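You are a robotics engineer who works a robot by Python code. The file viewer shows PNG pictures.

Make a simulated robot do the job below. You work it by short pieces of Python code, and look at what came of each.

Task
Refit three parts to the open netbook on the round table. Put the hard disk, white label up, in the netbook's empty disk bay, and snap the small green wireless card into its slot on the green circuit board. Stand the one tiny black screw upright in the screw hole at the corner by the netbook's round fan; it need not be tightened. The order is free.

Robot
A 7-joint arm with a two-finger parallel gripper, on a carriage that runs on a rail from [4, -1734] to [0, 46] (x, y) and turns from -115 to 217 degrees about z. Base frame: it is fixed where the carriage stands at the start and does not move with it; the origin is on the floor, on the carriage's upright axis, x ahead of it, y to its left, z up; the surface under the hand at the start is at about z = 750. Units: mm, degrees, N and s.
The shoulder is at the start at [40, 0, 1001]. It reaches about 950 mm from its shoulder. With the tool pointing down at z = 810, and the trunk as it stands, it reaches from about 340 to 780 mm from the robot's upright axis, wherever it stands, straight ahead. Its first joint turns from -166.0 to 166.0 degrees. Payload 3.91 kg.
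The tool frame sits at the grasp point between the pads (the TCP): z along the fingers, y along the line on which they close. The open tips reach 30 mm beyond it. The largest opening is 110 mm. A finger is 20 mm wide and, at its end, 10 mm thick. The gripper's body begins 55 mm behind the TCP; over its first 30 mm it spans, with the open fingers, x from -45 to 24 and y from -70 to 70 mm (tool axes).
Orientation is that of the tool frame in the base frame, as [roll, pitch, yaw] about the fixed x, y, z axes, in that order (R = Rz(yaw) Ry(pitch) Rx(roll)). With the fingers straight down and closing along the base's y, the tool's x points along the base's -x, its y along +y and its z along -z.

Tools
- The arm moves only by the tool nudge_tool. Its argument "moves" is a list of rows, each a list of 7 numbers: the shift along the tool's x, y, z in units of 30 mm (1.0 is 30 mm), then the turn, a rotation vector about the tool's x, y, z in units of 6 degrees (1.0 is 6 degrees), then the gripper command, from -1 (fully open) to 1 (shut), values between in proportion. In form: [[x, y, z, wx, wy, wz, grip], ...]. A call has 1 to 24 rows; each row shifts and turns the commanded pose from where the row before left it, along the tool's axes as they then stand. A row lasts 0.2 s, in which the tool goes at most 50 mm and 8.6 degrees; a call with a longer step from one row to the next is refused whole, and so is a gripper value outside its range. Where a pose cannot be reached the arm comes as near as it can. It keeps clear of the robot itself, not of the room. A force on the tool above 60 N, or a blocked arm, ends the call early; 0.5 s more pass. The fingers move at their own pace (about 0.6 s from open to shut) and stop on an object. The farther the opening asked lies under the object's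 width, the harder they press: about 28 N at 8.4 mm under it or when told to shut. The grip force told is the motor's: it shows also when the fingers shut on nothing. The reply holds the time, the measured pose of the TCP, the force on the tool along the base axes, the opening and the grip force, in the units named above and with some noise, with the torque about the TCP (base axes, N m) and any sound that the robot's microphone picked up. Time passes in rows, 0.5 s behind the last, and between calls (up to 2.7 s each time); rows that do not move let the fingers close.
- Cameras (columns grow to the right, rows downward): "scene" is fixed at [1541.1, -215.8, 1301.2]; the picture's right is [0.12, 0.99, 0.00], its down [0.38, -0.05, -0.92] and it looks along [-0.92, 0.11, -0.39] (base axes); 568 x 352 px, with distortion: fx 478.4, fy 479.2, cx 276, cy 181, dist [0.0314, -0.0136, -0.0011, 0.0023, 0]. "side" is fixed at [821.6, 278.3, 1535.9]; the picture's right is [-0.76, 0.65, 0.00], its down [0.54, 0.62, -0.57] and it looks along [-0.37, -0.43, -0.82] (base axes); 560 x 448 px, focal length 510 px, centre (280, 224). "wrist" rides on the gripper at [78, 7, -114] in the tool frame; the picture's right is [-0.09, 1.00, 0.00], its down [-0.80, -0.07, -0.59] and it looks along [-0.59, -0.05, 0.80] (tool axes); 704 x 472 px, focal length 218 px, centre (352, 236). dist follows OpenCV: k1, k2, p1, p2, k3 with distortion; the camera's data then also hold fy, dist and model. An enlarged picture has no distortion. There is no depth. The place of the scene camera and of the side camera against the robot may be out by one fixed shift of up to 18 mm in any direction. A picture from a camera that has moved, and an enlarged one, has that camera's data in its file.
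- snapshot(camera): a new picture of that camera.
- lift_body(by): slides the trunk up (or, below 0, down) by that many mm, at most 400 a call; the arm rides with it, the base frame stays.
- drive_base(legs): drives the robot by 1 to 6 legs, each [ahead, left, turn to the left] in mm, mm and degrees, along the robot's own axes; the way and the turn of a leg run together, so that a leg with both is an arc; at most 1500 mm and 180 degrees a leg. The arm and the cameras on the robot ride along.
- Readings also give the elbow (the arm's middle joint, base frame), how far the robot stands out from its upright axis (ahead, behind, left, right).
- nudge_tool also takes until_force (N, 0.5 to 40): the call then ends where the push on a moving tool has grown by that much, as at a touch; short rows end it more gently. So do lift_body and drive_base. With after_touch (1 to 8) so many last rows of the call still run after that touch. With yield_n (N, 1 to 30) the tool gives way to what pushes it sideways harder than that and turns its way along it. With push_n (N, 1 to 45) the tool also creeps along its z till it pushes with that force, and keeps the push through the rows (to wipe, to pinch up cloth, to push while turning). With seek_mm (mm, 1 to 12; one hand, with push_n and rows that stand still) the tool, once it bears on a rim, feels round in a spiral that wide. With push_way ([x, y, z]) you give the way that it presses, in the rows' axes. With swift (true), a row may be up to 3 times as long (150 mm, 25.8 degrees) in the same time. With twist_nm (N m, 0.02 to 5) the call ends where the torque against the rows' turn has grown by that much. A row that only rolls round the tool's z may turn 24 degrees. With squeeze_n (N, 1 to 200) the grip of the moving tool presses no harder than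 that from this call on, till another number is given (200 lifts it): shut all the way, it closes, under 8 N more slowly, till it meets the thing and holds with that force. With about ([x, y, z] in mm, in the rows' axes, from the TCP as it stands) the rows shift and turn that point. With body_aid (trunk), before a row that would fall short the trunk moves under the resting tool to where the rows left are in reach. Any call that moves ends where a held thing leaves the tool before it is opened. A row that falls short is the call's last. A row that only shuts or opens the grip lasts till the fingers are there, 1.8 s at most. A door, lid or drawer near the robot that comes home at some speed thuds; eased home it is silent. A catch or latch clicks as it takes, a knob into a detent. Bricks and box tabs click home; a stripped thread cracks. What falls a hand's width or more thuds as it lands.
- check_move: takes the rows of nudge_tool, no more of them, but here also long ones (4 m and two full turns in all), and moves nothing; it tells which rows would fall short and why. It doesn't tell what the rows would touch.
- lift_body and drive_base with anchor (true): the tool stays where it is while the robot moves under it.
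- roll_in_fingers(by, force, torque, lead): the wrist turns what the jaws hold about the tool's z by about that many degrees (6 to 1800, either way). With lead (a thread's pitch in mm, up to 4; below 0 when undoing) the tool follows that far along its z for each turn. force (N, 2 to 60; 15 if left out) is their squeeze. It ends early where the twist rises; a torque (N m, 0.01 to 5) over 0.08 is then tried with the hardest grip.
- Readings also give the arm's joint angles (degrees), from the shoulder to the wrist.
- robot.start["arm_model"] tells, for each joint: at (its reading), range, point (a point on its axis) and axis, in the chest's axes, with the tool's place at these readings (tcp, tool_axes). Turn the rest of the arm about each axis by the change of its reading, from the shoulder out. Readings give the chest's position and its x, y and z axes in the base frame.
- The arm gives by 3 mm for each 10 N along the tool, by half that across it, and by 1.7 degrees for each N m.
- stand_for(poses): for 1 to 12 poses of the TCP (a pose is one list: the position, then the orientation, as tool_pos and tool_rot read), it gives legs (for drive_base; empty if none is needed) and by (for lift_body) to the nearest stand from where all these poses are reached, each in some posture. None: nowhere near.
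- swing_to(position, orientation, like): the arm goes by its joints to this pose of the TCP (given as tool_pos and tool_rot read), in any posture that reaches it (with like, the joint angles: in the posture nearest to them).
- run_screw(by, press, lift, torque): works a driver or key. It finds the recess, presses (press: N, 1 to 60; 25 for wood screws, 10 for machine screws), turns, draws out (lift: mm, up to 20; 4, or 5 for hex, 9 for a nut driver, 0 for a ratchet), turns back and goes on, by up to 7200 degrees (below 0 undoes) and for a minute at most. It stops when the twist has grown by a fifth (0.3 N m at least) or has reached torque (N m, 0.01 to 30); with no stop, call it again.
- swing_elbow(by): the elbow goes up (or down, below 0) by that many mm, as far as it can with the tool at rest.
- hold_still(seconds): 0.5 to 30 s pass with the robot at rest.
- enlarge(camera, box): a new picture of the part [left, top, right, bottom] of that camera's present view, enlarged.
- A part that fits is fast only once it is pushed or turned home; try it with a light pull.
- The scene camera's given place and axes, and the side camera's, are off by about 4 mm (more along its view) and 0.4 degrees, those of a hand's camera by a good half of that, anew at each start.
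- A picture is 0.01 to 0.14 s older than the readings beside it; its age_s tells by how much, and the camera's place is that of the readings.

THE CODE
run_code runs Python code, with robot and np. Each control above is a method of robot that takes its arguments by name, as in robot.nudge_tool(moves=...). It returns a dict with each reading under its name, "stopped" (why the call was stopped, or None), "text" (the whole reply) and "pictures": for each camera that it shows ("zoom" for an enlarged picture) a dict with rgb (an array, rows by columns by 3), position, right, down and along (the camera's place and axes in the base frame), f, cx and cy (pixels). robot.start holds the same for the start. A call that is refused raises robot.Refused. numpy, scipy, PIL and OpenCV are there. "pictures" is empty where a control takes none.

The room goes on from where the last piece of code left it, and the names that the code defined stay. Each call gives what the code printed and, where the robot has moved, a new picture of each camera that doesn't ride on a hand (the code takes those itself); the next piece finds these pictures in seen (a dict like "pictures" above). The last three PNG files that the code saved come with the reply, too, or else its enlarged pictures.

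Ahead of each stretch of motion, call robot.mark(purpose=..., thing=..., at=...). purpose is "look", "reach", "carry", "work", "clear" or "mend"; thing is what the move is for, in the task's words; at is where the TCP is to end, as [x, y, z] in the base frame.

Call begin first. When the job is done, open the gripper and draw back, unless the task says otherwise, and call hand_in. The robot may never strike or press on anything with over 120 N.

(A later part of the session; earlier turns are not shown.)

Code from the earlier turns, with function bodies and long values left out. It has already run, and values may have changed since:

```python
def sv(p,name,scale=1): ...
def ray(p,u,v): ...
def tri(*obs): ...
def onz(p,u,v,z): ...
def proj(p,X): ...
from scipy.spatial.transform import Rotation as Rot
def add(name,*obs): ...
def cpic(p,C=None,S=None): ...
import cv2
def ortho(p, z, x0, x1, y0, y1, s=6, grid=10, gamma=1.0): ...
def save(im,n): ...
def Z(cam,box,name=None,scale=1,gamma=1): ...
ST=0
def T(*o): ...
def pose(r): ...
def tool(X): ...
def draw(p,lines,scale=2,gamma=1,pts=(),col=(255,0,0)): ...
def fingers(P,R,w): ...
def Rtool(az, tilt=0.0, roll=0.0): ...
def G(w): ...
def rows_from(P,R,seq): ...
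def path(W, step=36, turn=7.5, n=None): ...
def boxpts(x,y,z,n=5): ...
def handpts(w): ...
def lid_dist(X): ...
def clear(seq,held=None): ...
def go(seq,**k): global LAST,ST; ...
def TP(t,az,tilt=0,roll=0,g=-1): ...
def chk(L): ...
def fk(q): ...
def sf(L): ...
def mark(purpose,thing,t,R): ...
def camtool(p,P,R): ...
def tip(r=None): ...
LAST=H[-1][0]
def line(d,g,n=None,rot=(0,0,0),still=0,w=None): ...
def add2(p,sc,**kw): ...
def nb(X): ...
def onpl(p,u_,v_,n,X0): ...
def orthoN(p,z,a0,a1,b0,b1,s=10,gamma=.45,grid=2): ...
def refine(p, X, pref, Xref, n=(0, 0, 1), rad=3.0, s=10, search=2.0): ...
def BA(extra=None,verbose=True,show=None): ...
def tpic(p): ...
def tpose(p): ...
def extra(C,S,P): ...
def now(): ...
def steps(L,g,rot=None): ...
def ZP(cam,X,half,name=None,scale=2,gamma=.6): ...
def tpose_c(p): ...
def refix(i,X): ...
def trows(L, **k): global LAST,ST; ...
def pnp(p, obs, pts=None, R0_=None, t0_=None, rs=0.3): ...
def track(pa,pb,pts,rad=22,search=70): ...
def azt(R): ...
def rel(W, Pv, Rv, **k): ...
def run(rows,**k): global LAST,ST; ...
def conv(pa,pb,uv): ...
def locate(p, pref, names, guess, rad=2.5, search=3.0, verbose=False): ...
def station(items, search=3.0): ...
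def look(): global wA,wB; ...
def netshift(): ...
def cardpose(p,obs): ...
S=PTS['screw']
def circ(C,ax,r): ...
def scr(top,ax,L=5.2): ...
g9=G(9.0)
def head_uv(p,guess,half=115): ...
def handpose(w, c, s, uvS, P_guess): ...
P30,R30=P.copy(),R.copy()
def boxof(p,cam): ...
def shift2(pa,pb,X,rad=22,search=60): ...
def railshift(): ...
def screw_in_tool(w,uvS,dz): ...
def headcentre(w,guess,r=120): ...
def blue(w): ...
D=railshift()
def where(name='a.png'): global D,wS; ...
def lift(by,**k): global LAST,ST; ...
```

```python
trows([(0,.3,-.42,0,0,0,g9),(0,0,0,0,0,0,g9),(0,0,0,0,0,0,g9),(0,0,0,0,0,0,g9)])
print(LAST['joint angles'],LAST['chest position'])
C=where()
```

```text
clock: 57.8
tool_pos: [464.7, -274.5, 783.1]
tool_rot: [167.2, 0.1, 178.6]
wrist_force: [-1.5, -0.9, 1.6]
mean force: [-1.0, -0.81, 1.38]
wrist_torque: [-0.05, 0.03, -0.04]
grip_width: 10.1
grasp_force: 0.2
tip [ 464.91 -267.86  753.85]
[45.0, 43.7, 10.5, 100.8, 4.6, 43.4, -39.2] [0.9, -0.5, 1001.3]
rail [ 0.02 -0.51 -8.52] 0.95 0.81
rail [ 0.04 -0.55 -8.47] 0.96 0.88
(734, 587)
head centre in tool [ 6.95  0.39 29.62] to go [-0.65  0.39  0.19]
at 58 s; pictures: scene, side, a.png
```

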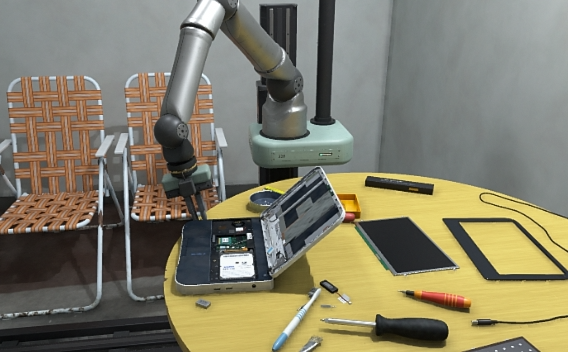

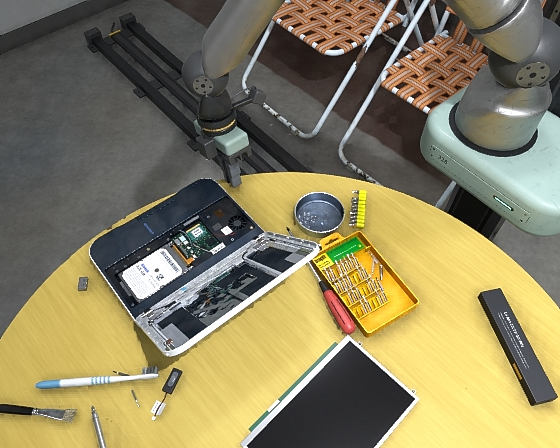

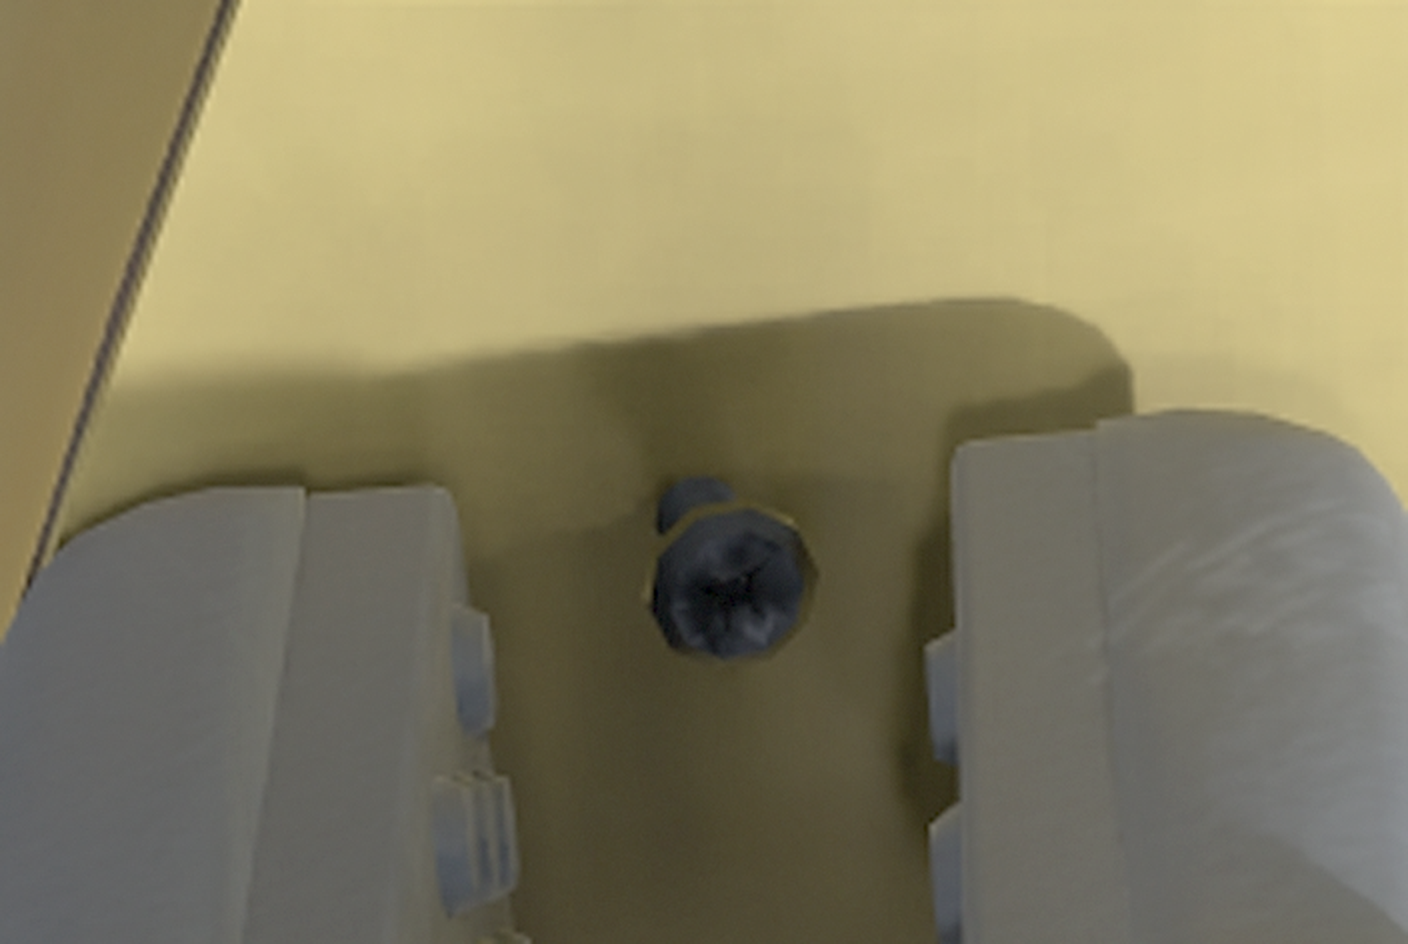

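```python
import io,contextlib
def quiet(f,*a,**k):
    with contextlib.redirect_stdout(io.StringIO()): return f(*a,**k)
LOG=[]
def bstep(db,g,still=3,rz=0.):
    d=now()[1].T@np.array(db,float); quiet(trows,[(*d,0,0,rz,g)]+[(0,0,0,0,0,0,g)]*still)
for db in[(0.2,-.1,.25),(0.25,-.15,0),(0.25,-.15,0),(-.1,0,.2)]:
    if D[2]>-7.85: db=(db[0],db[1],-.25)
    bstep(db,g9); C=quiet(where); F=LAST['mean force']
    print(db,LAST['joint angles'],'F',F,'rail',D,'C',C)
    if -8.32<D[2]<-7.95: break
```

```text
(0.2, -0.1, 0.25) [45.0, 43.8, 10.6, 100.7, 4.7, 43.5, -39.2] F [0.39, 0.07, 0.24] rail [ 0.67 -0.5  -8.4 ] C [ 7.67  0.25 29.69]
(0.25, -0.15, 0) [45.0, 43.8, 10.6, 100.7, 4.7, 43.5, -39.2] F [0.02, 0.0, -0.02] rail [ 0.56 -0.65 -8.4 ] C [ 7.6   0.36 29.71]
(0.25, -0.15, 0) [45.0, 43.8, 10.6, 100.7, 4.7, 43.5, -39.2] F [-0.21, -0.17, 0.13] rail [ 0.57 -0.62 -8.39] C [ 7.59  0.36 29.73]
(-0.1, 0, 0.2) [45.0, 43.8, 10.6, 100.6, 4.7, 43.6, -39.2] F [-0.11, -0.53, 0.26] rail [ 1.14 -0.72 -7.77] C [ 8.11  0.29 30.34]
at 61 s; pictures: scene, side, a.png
```

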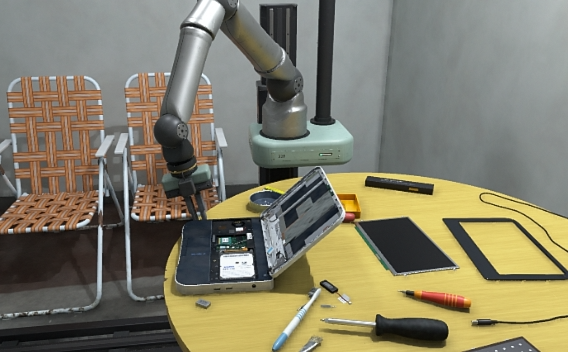

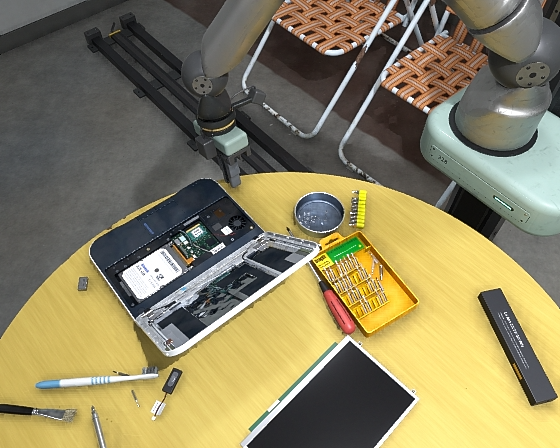

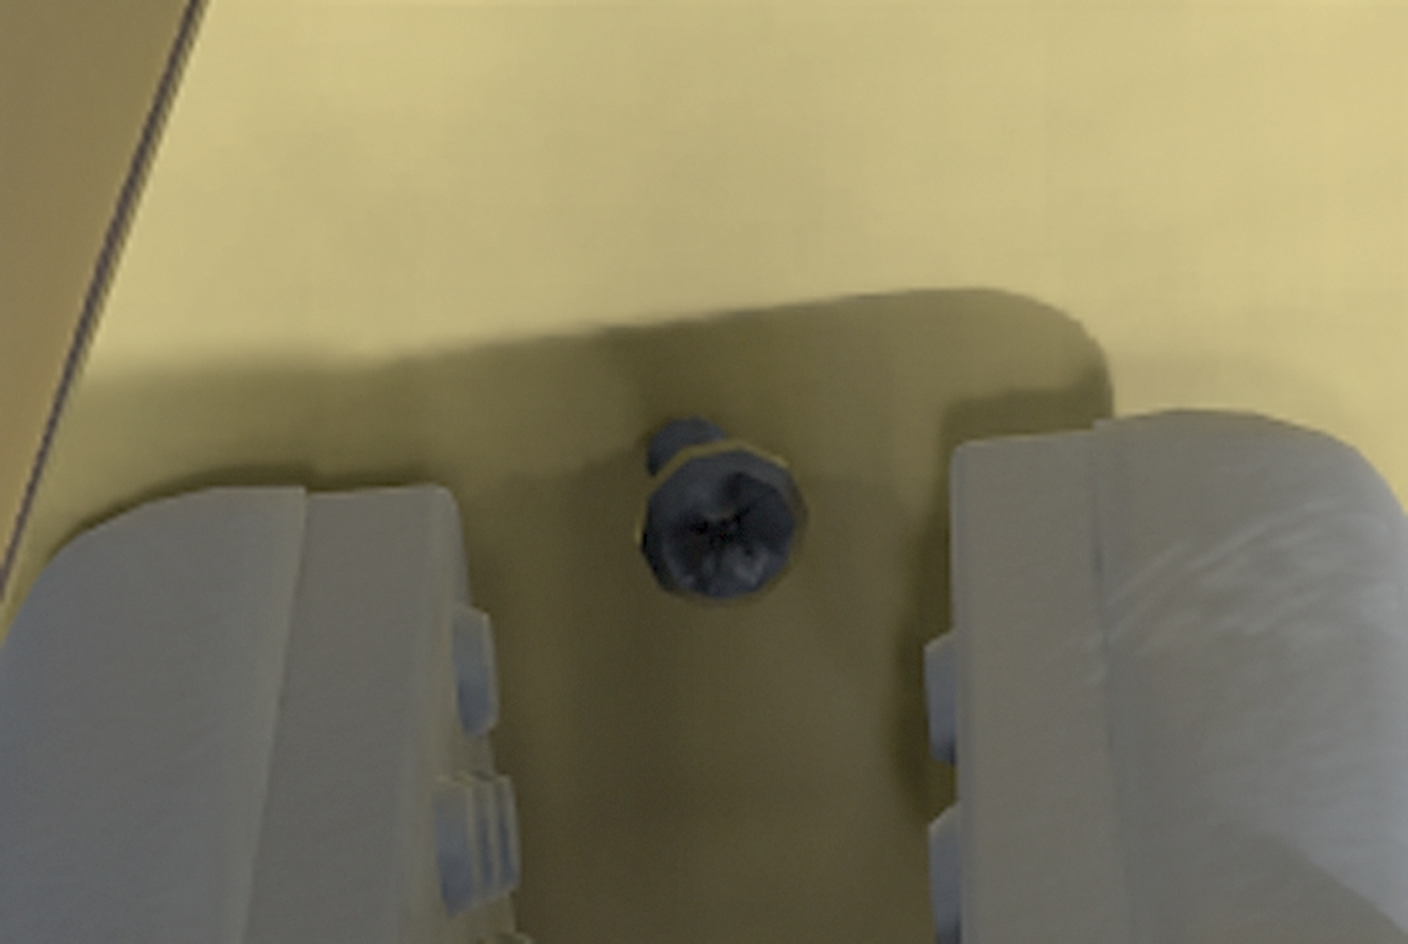

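```python
def jac(q,pt):
    q=np.array(q,float); p0,R0_,_=fk(q); J=[]
    for i in range(7):
        q2=q.copy();q2[i]+=.1;p,R_,_=fk(q2); J.append(np.r_[p+R_@pt-p0-R0_@pt,Rot.from_matrix(R_@R0_.T).as_rotvec(degrees=True)])
    return np.array(J).T
J=jac(LAST['joint angles'],np.array([-24,35,-63.])); print(J)
print('A->B',J@np.array([0,2,0,-1,0,0,0]),'seen',[-.16,-.71,-1.05])
print('B->C',J@np.array([0,0,0,-1,0,1,0]),'seen',[.57,-.09,.63])
print('A->6',J@np.array([0,1,-1,0,-1,-1,0]),'seen',[-.5,-.5,-1.5])
J=jac(LAST['joint angles'],np.array([7.6,0,29.5])); print(-R30.T@J[:3])
print('A->B',-R30.T@J[:3]@np.array([0,2,0,-1,0,0,0]),'seen',np.array([7.6,.36,29.72])-[7.72,-.57,30.58])
print('B->C',-R30.T@J[:3]@np.array([0,0,0,-1,0,1,0]),'seen',np.array([8.11,.29,30.34])-[7.6,.36,29.72])
print('null',np.linalg.svd(J*np.array([1,1,1,5,5,5])[:,None])[2][-1])
```

```text
[[-0.44 -0.18  0.45 -0.53  0.15 -0.19  0.06]
 [-0.78  0.18  0.69  0.47  0.08  0.16 -0.04]
 [ 0.   -0.87  0.17 -0.39  0.07  0.04 -0.01]
 [-0.    0.07  0.05  0.06  0.05  0.06  0.  ]
 [ 0.    0.07 -0.05  0.08 -0.03  0.07  0.02]
 [-0.1   0.    0.07  0.01 -0.08  0.02 -0.1 ]]
A->B [ 0.17 -0.1  -1.35  0.08  0.06 -0.01] seen [-0.16, -0.71, -1.05]
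B->C [ 0.35 -0.31  0.43  0.   -0.    0.  ] seen [0.57, -0.09, 0.63]
A->6 [-0.6  -0.75 -1.15 -0.1   0.07 -0.01] seen [-0.5, -0.5, -1.5]
[[-0.45 -0.31  0.53 -0.68  0.18 -0.32  0.  ]
 [ 0.72 -0.1  -0.76 -0.46 -0.23 -0.26 -0.01]
 [ 0.17 -0.89 -0.04 -0.47 -0.01  0.01  0.  ]]
A->B [ 0.05  0.25 -1.31] seen [-0.12  0.93 -0.86]
B->C [0.36 0.2  0.48] seen [ 0.51 -0.07  0.62]
null [ 0.42  0.05  0.56 -0.   -0.56 -0.02  0.44]
at 61 s; pictures: none, as the robot has not moved
```

```python
for db in[(0,0.05,-.25),(0,0,-.2),(0,0,-.2)]:
    bstep(db,g9); C=quiet(where); F=LAST['mean force']
    print(db,LAST['joint angles'],'F',F,'rail',D,'C',C)
    if D[2]<-7.95: break
```

```text
(0, 0.05, -0.25) [45.0, 43.8, 10.6, 100.6, 4.7, 43.6, -39.2] F [0.05, -0.25, -0.21] rail [ 1.15 -0.7  -7.75] C [ 8.13  0.27 30.35]
(0, 0, -0.2) [45.0, 43.8, 10.6, 100.6, 4.7, 43.6, -39.2] F [0.14, -0.24, 0.07] rail [ 1.15 -0.7  -7.75] C [ 8.13  0.29 30.36]
(0, 0, -0.2) [45.0, 43.8, 10.6, 100.6, 4.7, 43.6, -39.2] F [-0.06, 0.17, 0.15] rail [ 1.15 -0.7  -7.75] C [ 8.13  0.27 30.35]
at 64 s; pictures: scene, side, a.png
```

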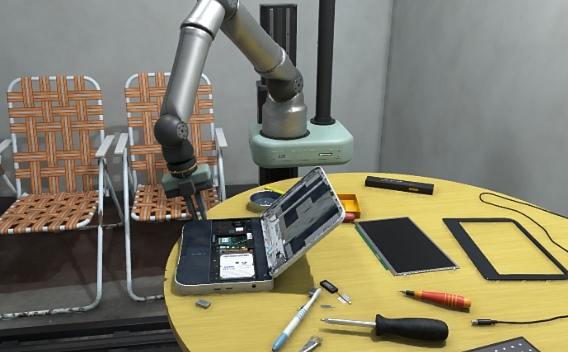

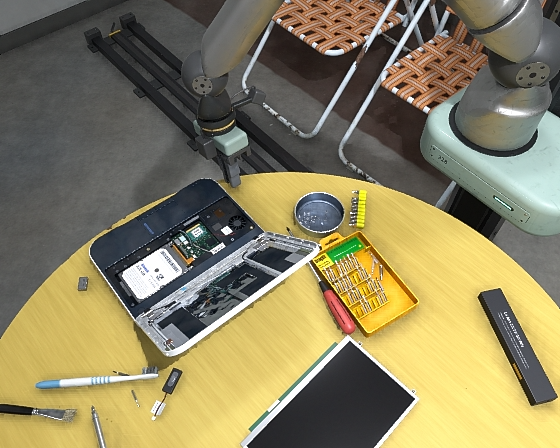

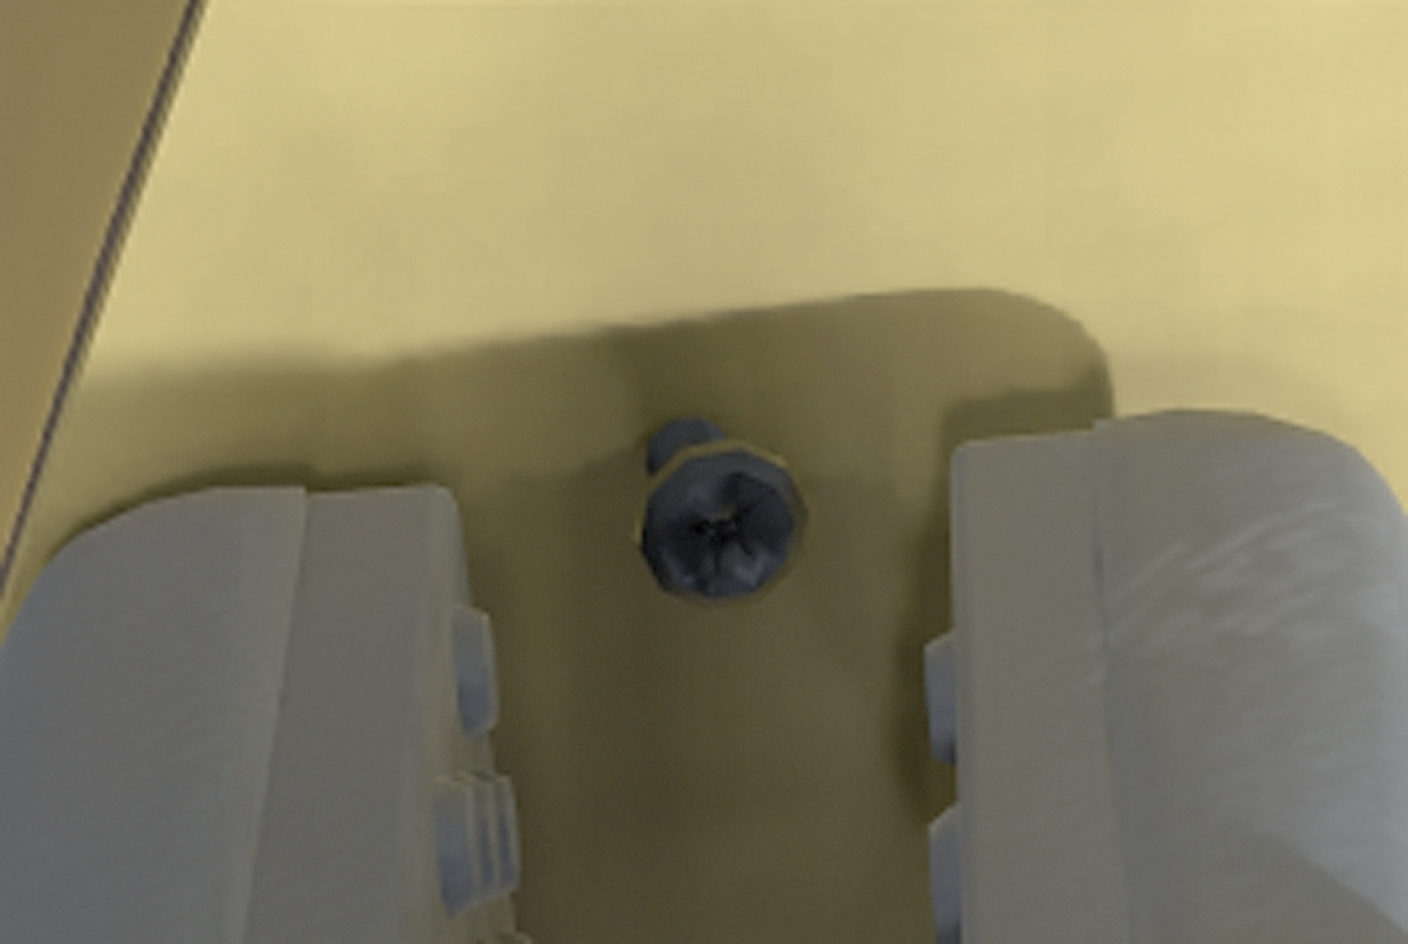

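```python
for db in[(0,0.05,-.2),(0,0,-.2),(0,0,-.2)]:
    bstep(db,g9); C=quiet(where); F=LAST['mean force']
    print(db,LAST['joint angles'],'F',F,'rail',D,'C',C)
    if D[2]<-7.95: break
```

```text
(0, 0.05, -0.2) [45.0, 43.8, 10.6, 100.6, 4.7, 43.6, -39.2] F [0.04, 0.16, 0.21] rail [ 1.15 -0.7  -7.75] C [ 8.13  0.27 30.35]
(0, 0, -0.2) [45.0, 43.8, 10.6, 100.6, 4.7, 43.5, -39.2] F [-0.43, -0.06, 0.8] rail [ 1.14 -0.69 -8.42] C [ 8.1   0.43 29.71]
at 66 s; pictures: scene, side, a.png
```

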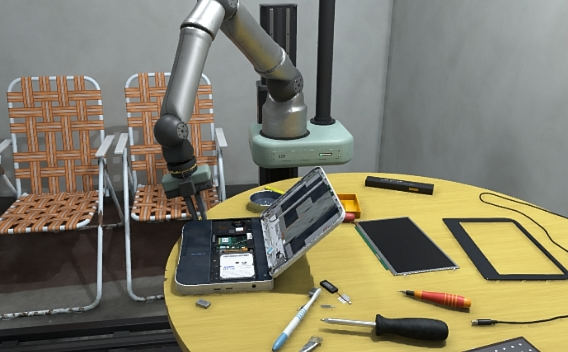

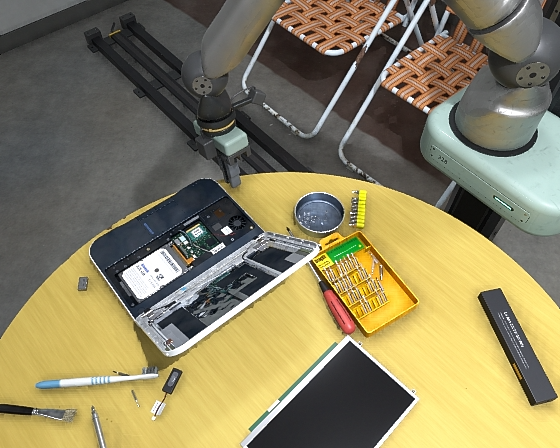

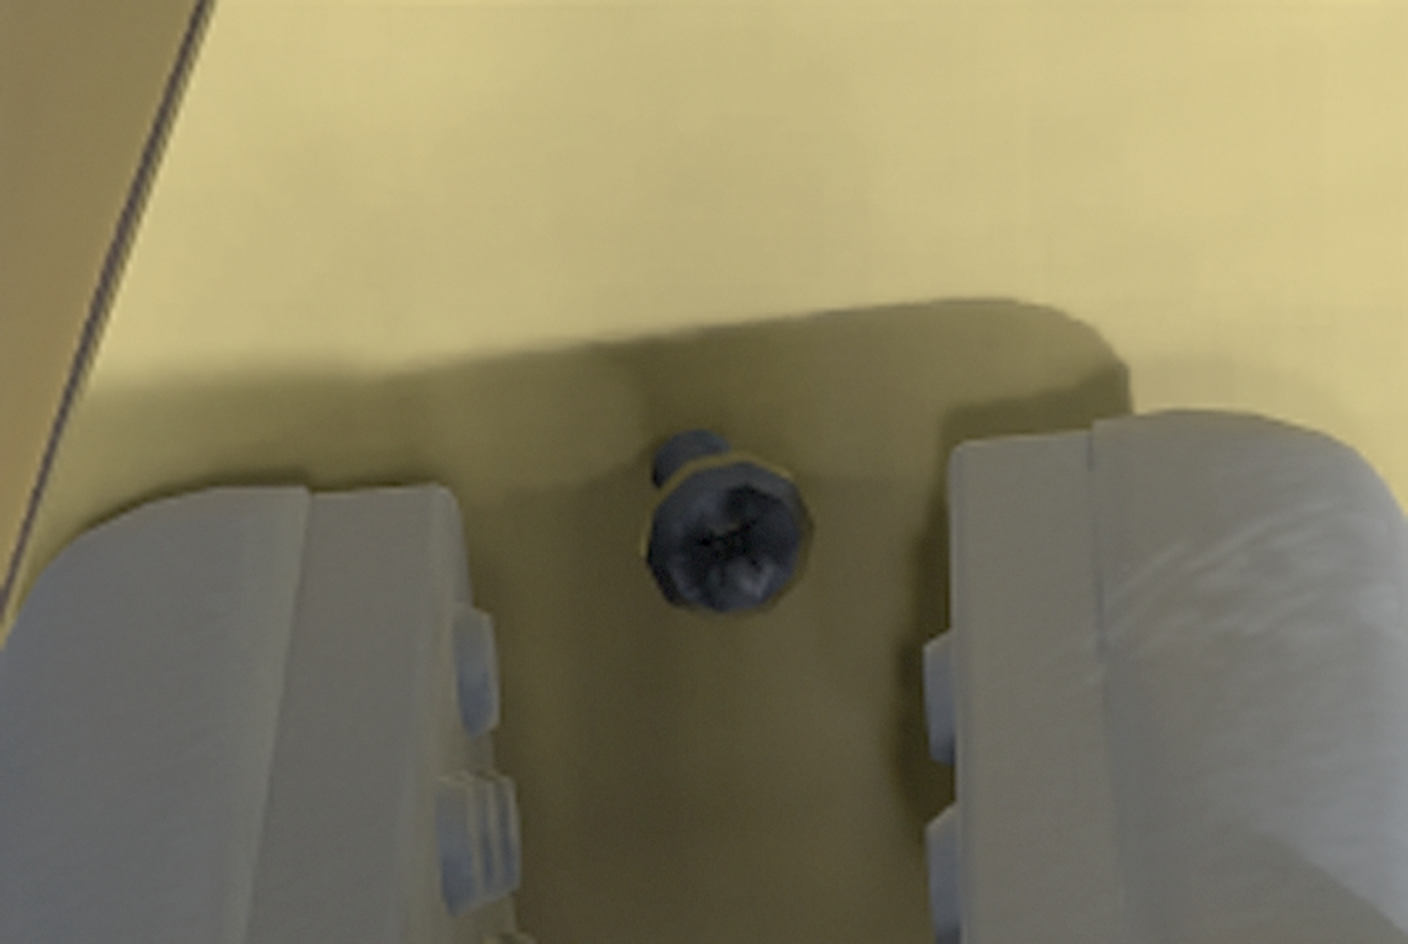

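```python
TW=[1]
def fine(db,g,pivot,still=3,twist=1.25,extra_rot=(0,0,0),**k):
    P,R=now(); X=P+R@np.array(pivot,float); Q=Rot.from_rotvec(np.array([0,0,twist*TW[0]])+extra_rot,degrees=True).as_matrix(); TW[0]*=-1
    R2=Q@R; P2=X+np.array(db,float)-R2@np.array(pivot,float)
    quiet(run,rows_from(P,R,[(P2,R2,g)]*(1+still)),**k)
fine((-.3,.3,.62),g9,(8.1,.4,29.6))
C=quiet(where); print(LAST['tool_rot'],LAST['mean force'],'rail',D,'C',C)
```

```text
[167.1, 0.2, 179.7] [0.69, 0.13, -0.11] rail [ 0.94  0.7  -8.41] C [ 8.19 -0.43 29.52]
at 67 s; pictures: scene, side, a.png
```

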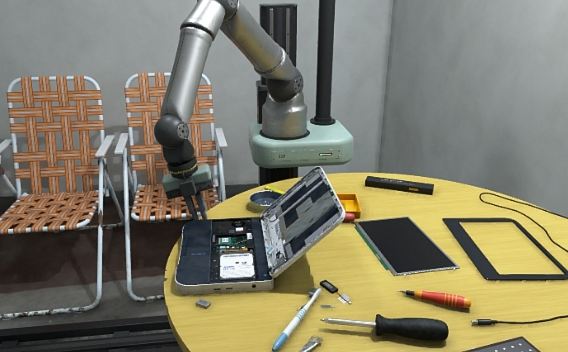

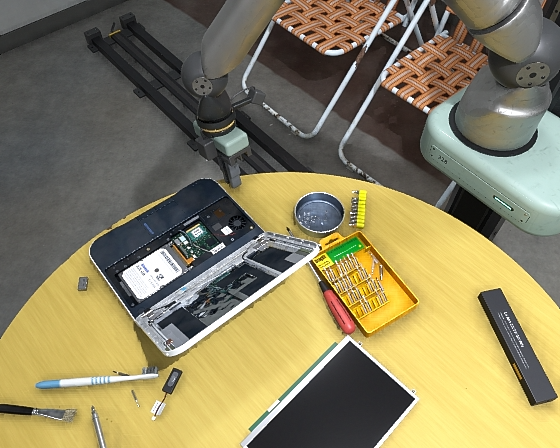

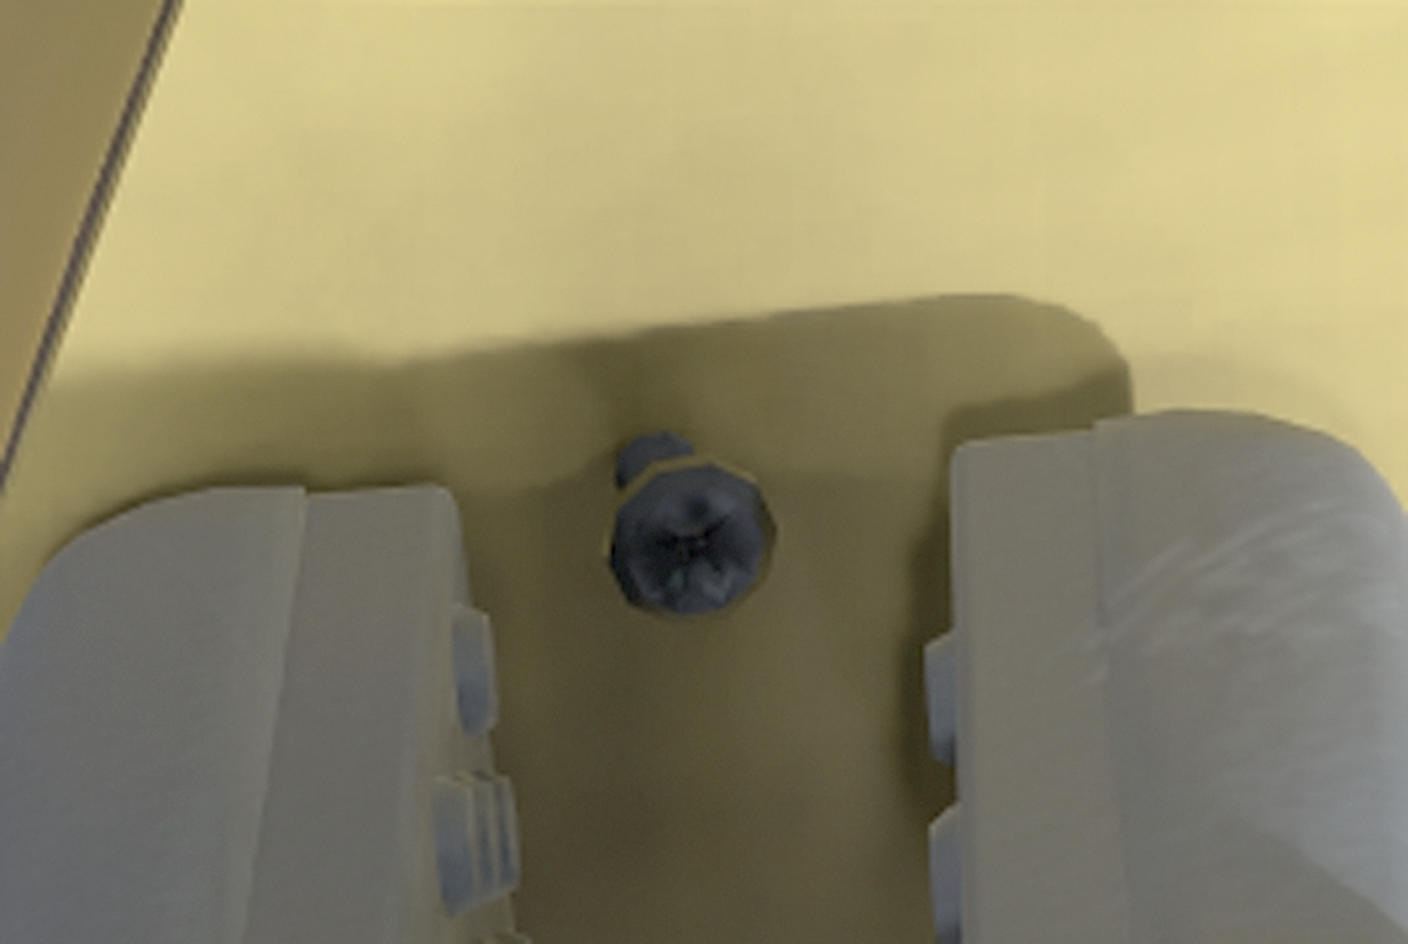

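```python
print(LAST['joint angles'])
fine((-.2,-.45,.25),g9,(8.1,-.4,29.6))
C=quiet(where); print(LAST['joint angles'],LAST['tool_rot'],LAST['mean force'],'rail',D,'C',C)
```

```text
[44.9, 43.9, 10.7, 100.6, 4.3, 43.7, -39.8]
[45.0, 43.8, 10.6, 100.6, 4.7, 43.5, -39.2] [167.2, 0.2, 178.7] [0.23, -0.43, 0.0] rail [ 1.13 -0.7  -8.41] C [ 8.09  0.43 29.72]
at 68 s; pictures: scene, side, a.png
```

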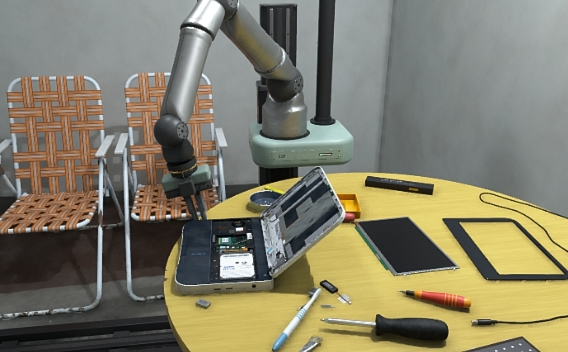

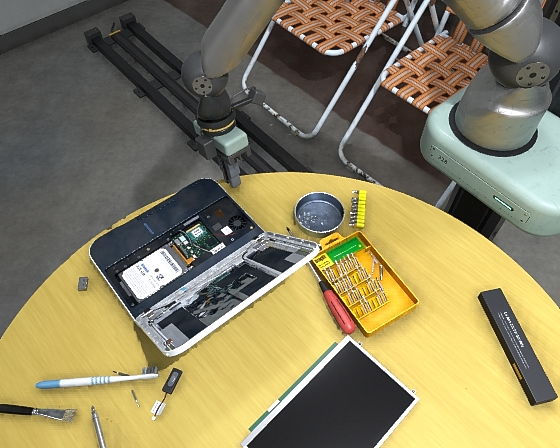

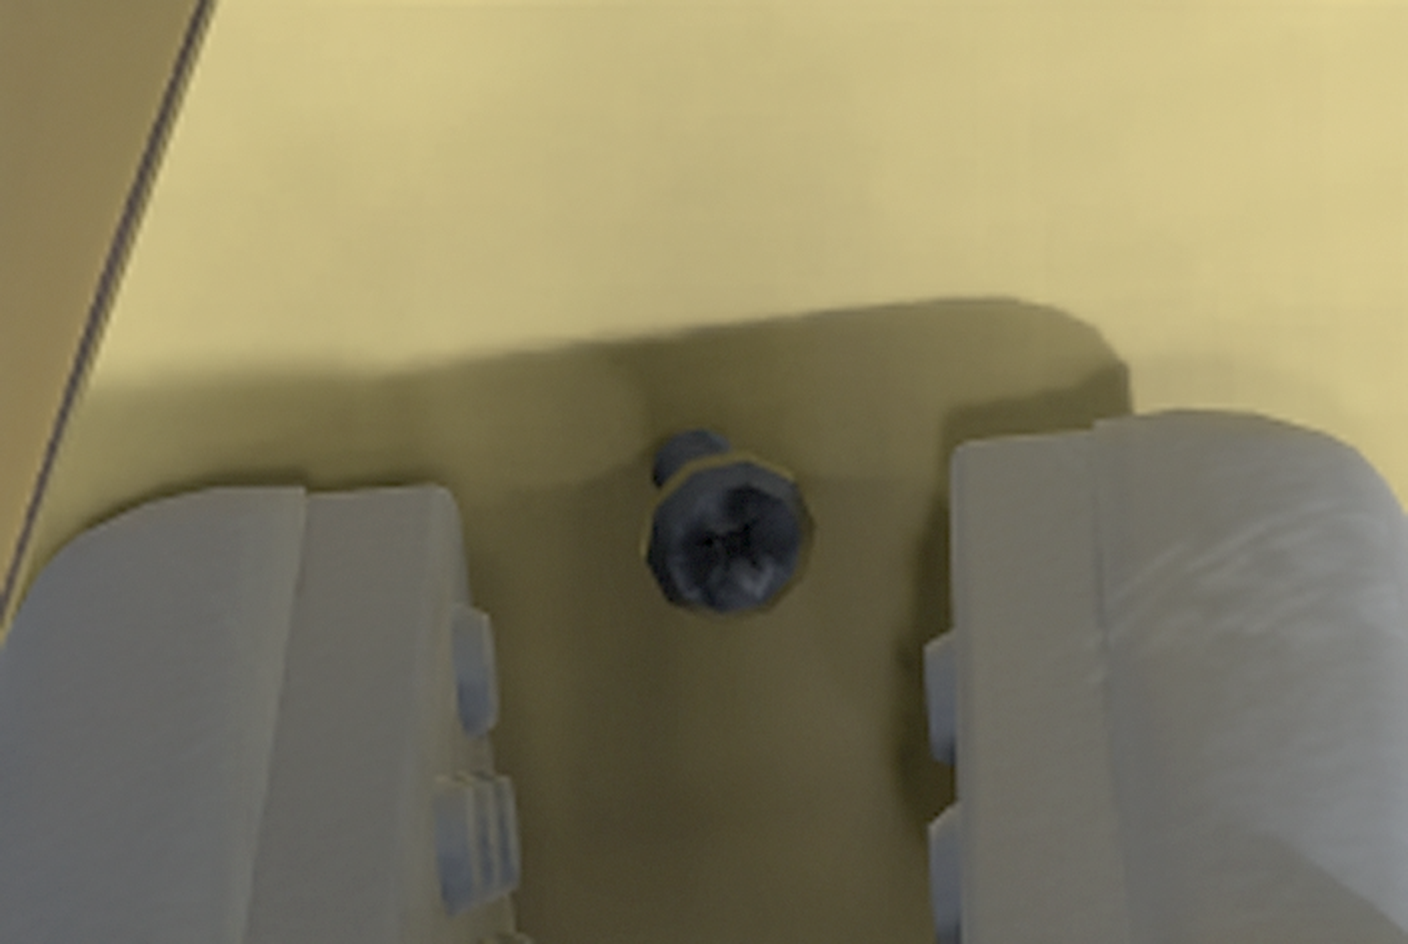

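```python
trows([(0,0,0,0,0,2.7,g9)]+[(0,0,0,0,0,0,g9)]*3)
C=quiet(where); print(LAST['joint angles'],'rail',D,'C',C)
```

```text
clock: 68.6
tool_pos: [466.0, -273.5, 783.7]
tool_rot: [167.0, -0.4, 176.1]
wrist_force: [0.0, 0.3, -0.2]
mean force: [-0.28, 0.14, 0.14]
wrist_torque: [-0.01, 0.01, 0.0]
grip_width: 10.0
grasp_force: 0.1
tip [ 466.26 -266.75  754.47]
[44.6, 43.8, 10.0, 100.6, 5.4, 43.5, -37.2] rail [ 2.83 -1.68 -8.61] C [ 8.26  0.08 29.43]
at 69 s; pictures: scene, side, a.png
```

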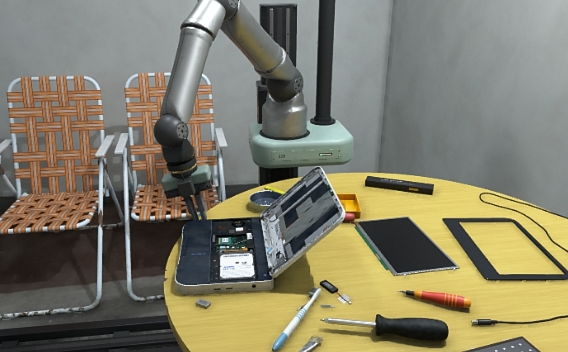

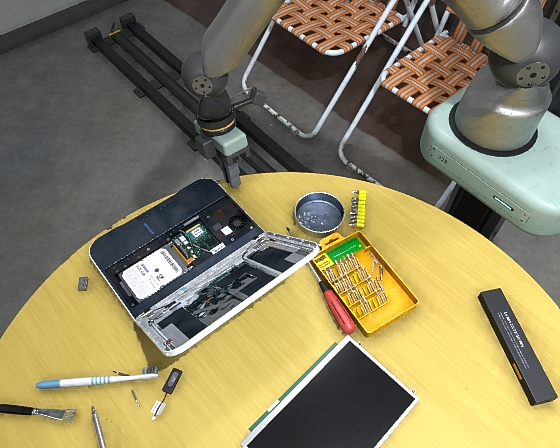

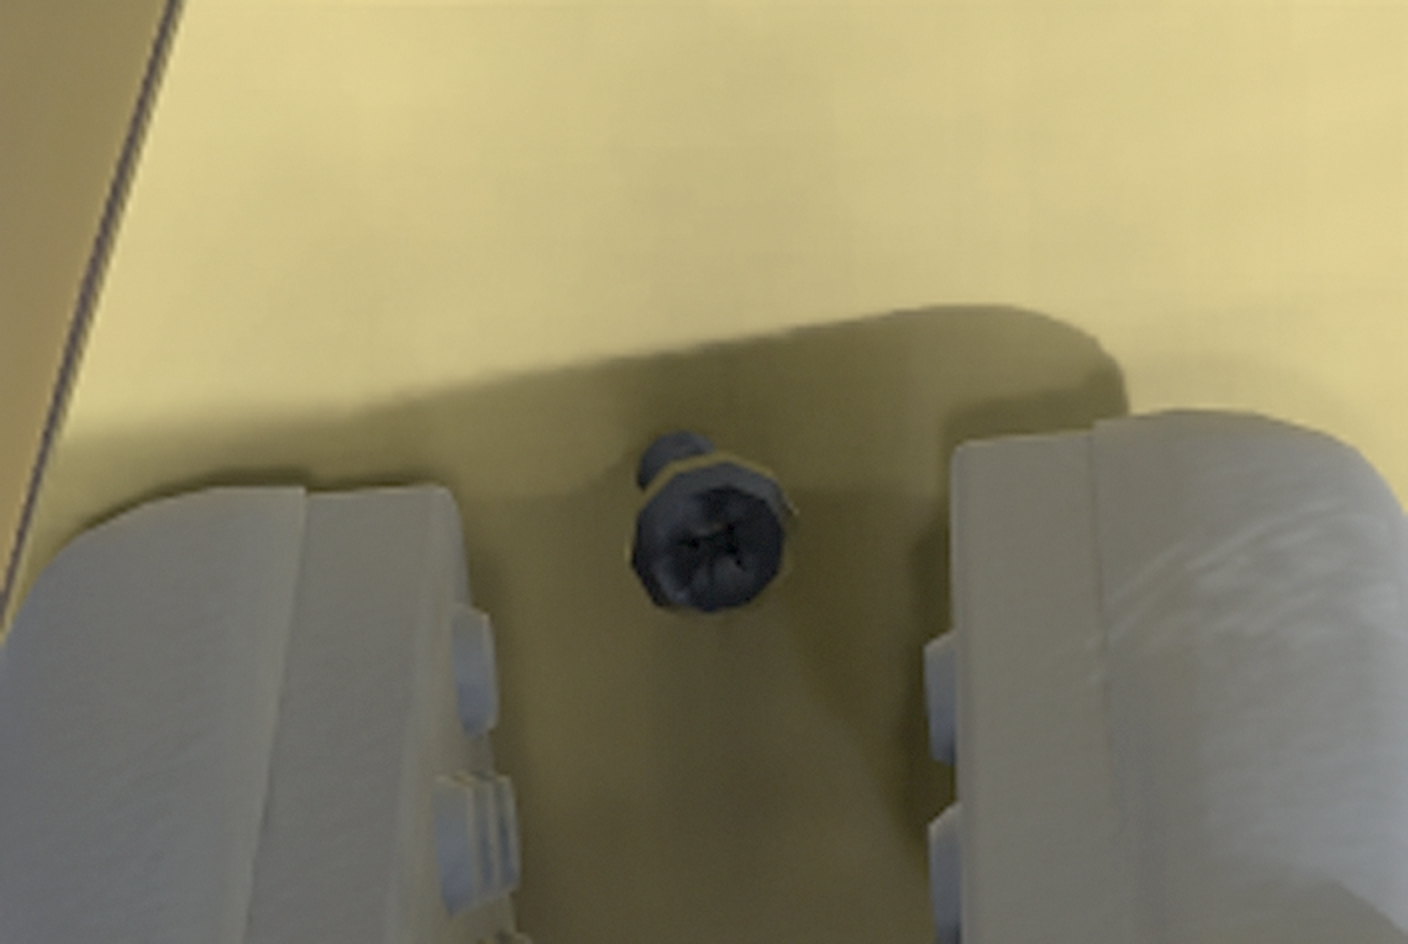

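```python
gs=G(3.1); wS0=wS
trows([(0,0,0,0,0,0,gs)]*3)
wS=Z('wrist',[325,178,369,208],'a.png',2,.6); c33=ZP('scene',S+[0,0,3],7,'b.png',2,.45)
```

```text
clock: 69.6
tool_pos: [466.0, -273.5, 783.7]
tool_rot: [167.0, -0.4, 176.1]
wrist_force: [0.1, -1.1, -0.3]
mean force: [0.26, -0.09, -0.09]
wrist_torque: [0.02, -0.02, 0.0]
grip_width: 4.1
grasp_force: 0.2
tip [ 466.26 -266.75  754.47]
at 70 s; pictures: scene, side, a.png, b.png
```

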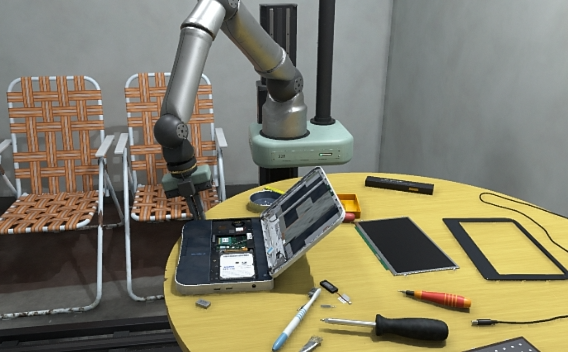

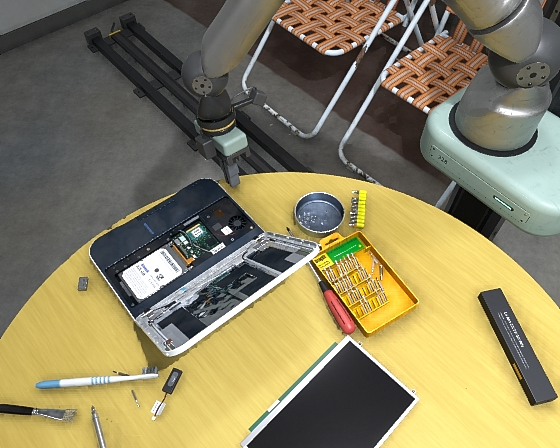

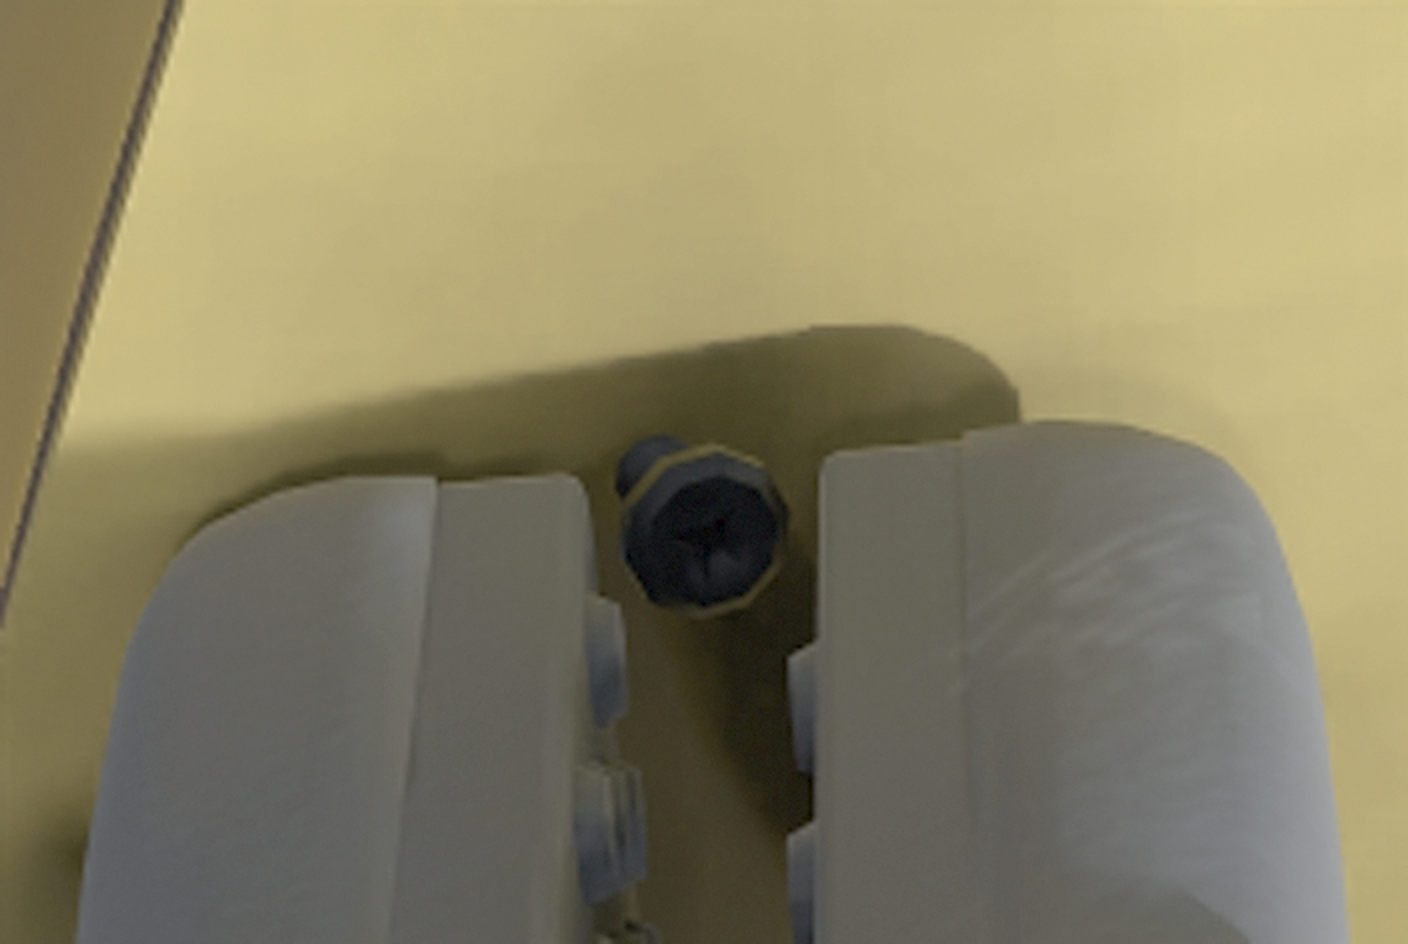

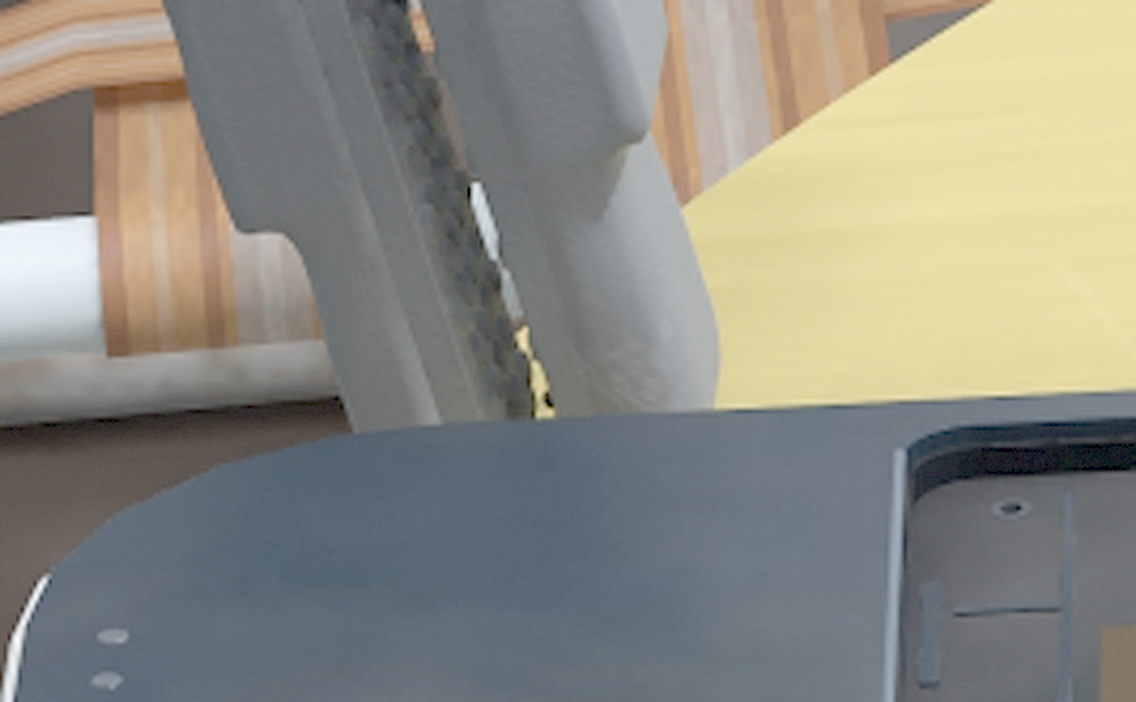

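```python
wS1=wS
d=now()[1].T@np.array([0,0,1.1])
trows([(*d,0,0,0,gs)]*2+[(0,0,0,0,0,0,gs)]*3)
wS=Z('wrist',[325,178,369,208],'a.png',2,.6); D=railshift()
print(track(blue(wS1),blue(wS),dict(s=(700,520)),rad=85,search=50))
save(np.hstack([cv2.resize((255*(w['rgb'][195:335,285:425]/255.)**.5).astype(np.uint8),None,fx=4,fy=4,interpolation=cv2.INTER_CUBIC) for w in(wS0,wS1,wS)]),'b.png')
```

```text
clock: 70.7
tool_pos: [465.6, -274.2, 785.1]
tool_rot: [167.0, -0.4, 176.1]
wrist_force: [-0.1, -0.4, 0.5]
mean force: [-0.15, 0.22, 0.07]
wrist_torque: [-0.01, -0.01, -0.01]
grip_width: 4.1
grasp_force: 0.0
tip [ 465.86 -267.45  755.87]
rail [ 2.26 -1.64 -6.7 ] 0.85 0.44
rail [ 3.3  -1.81 -6.45] 0.91 0.8
{'s': (690, 481)}
at 71 s; pictures: scene, side, a.png, b.png
```

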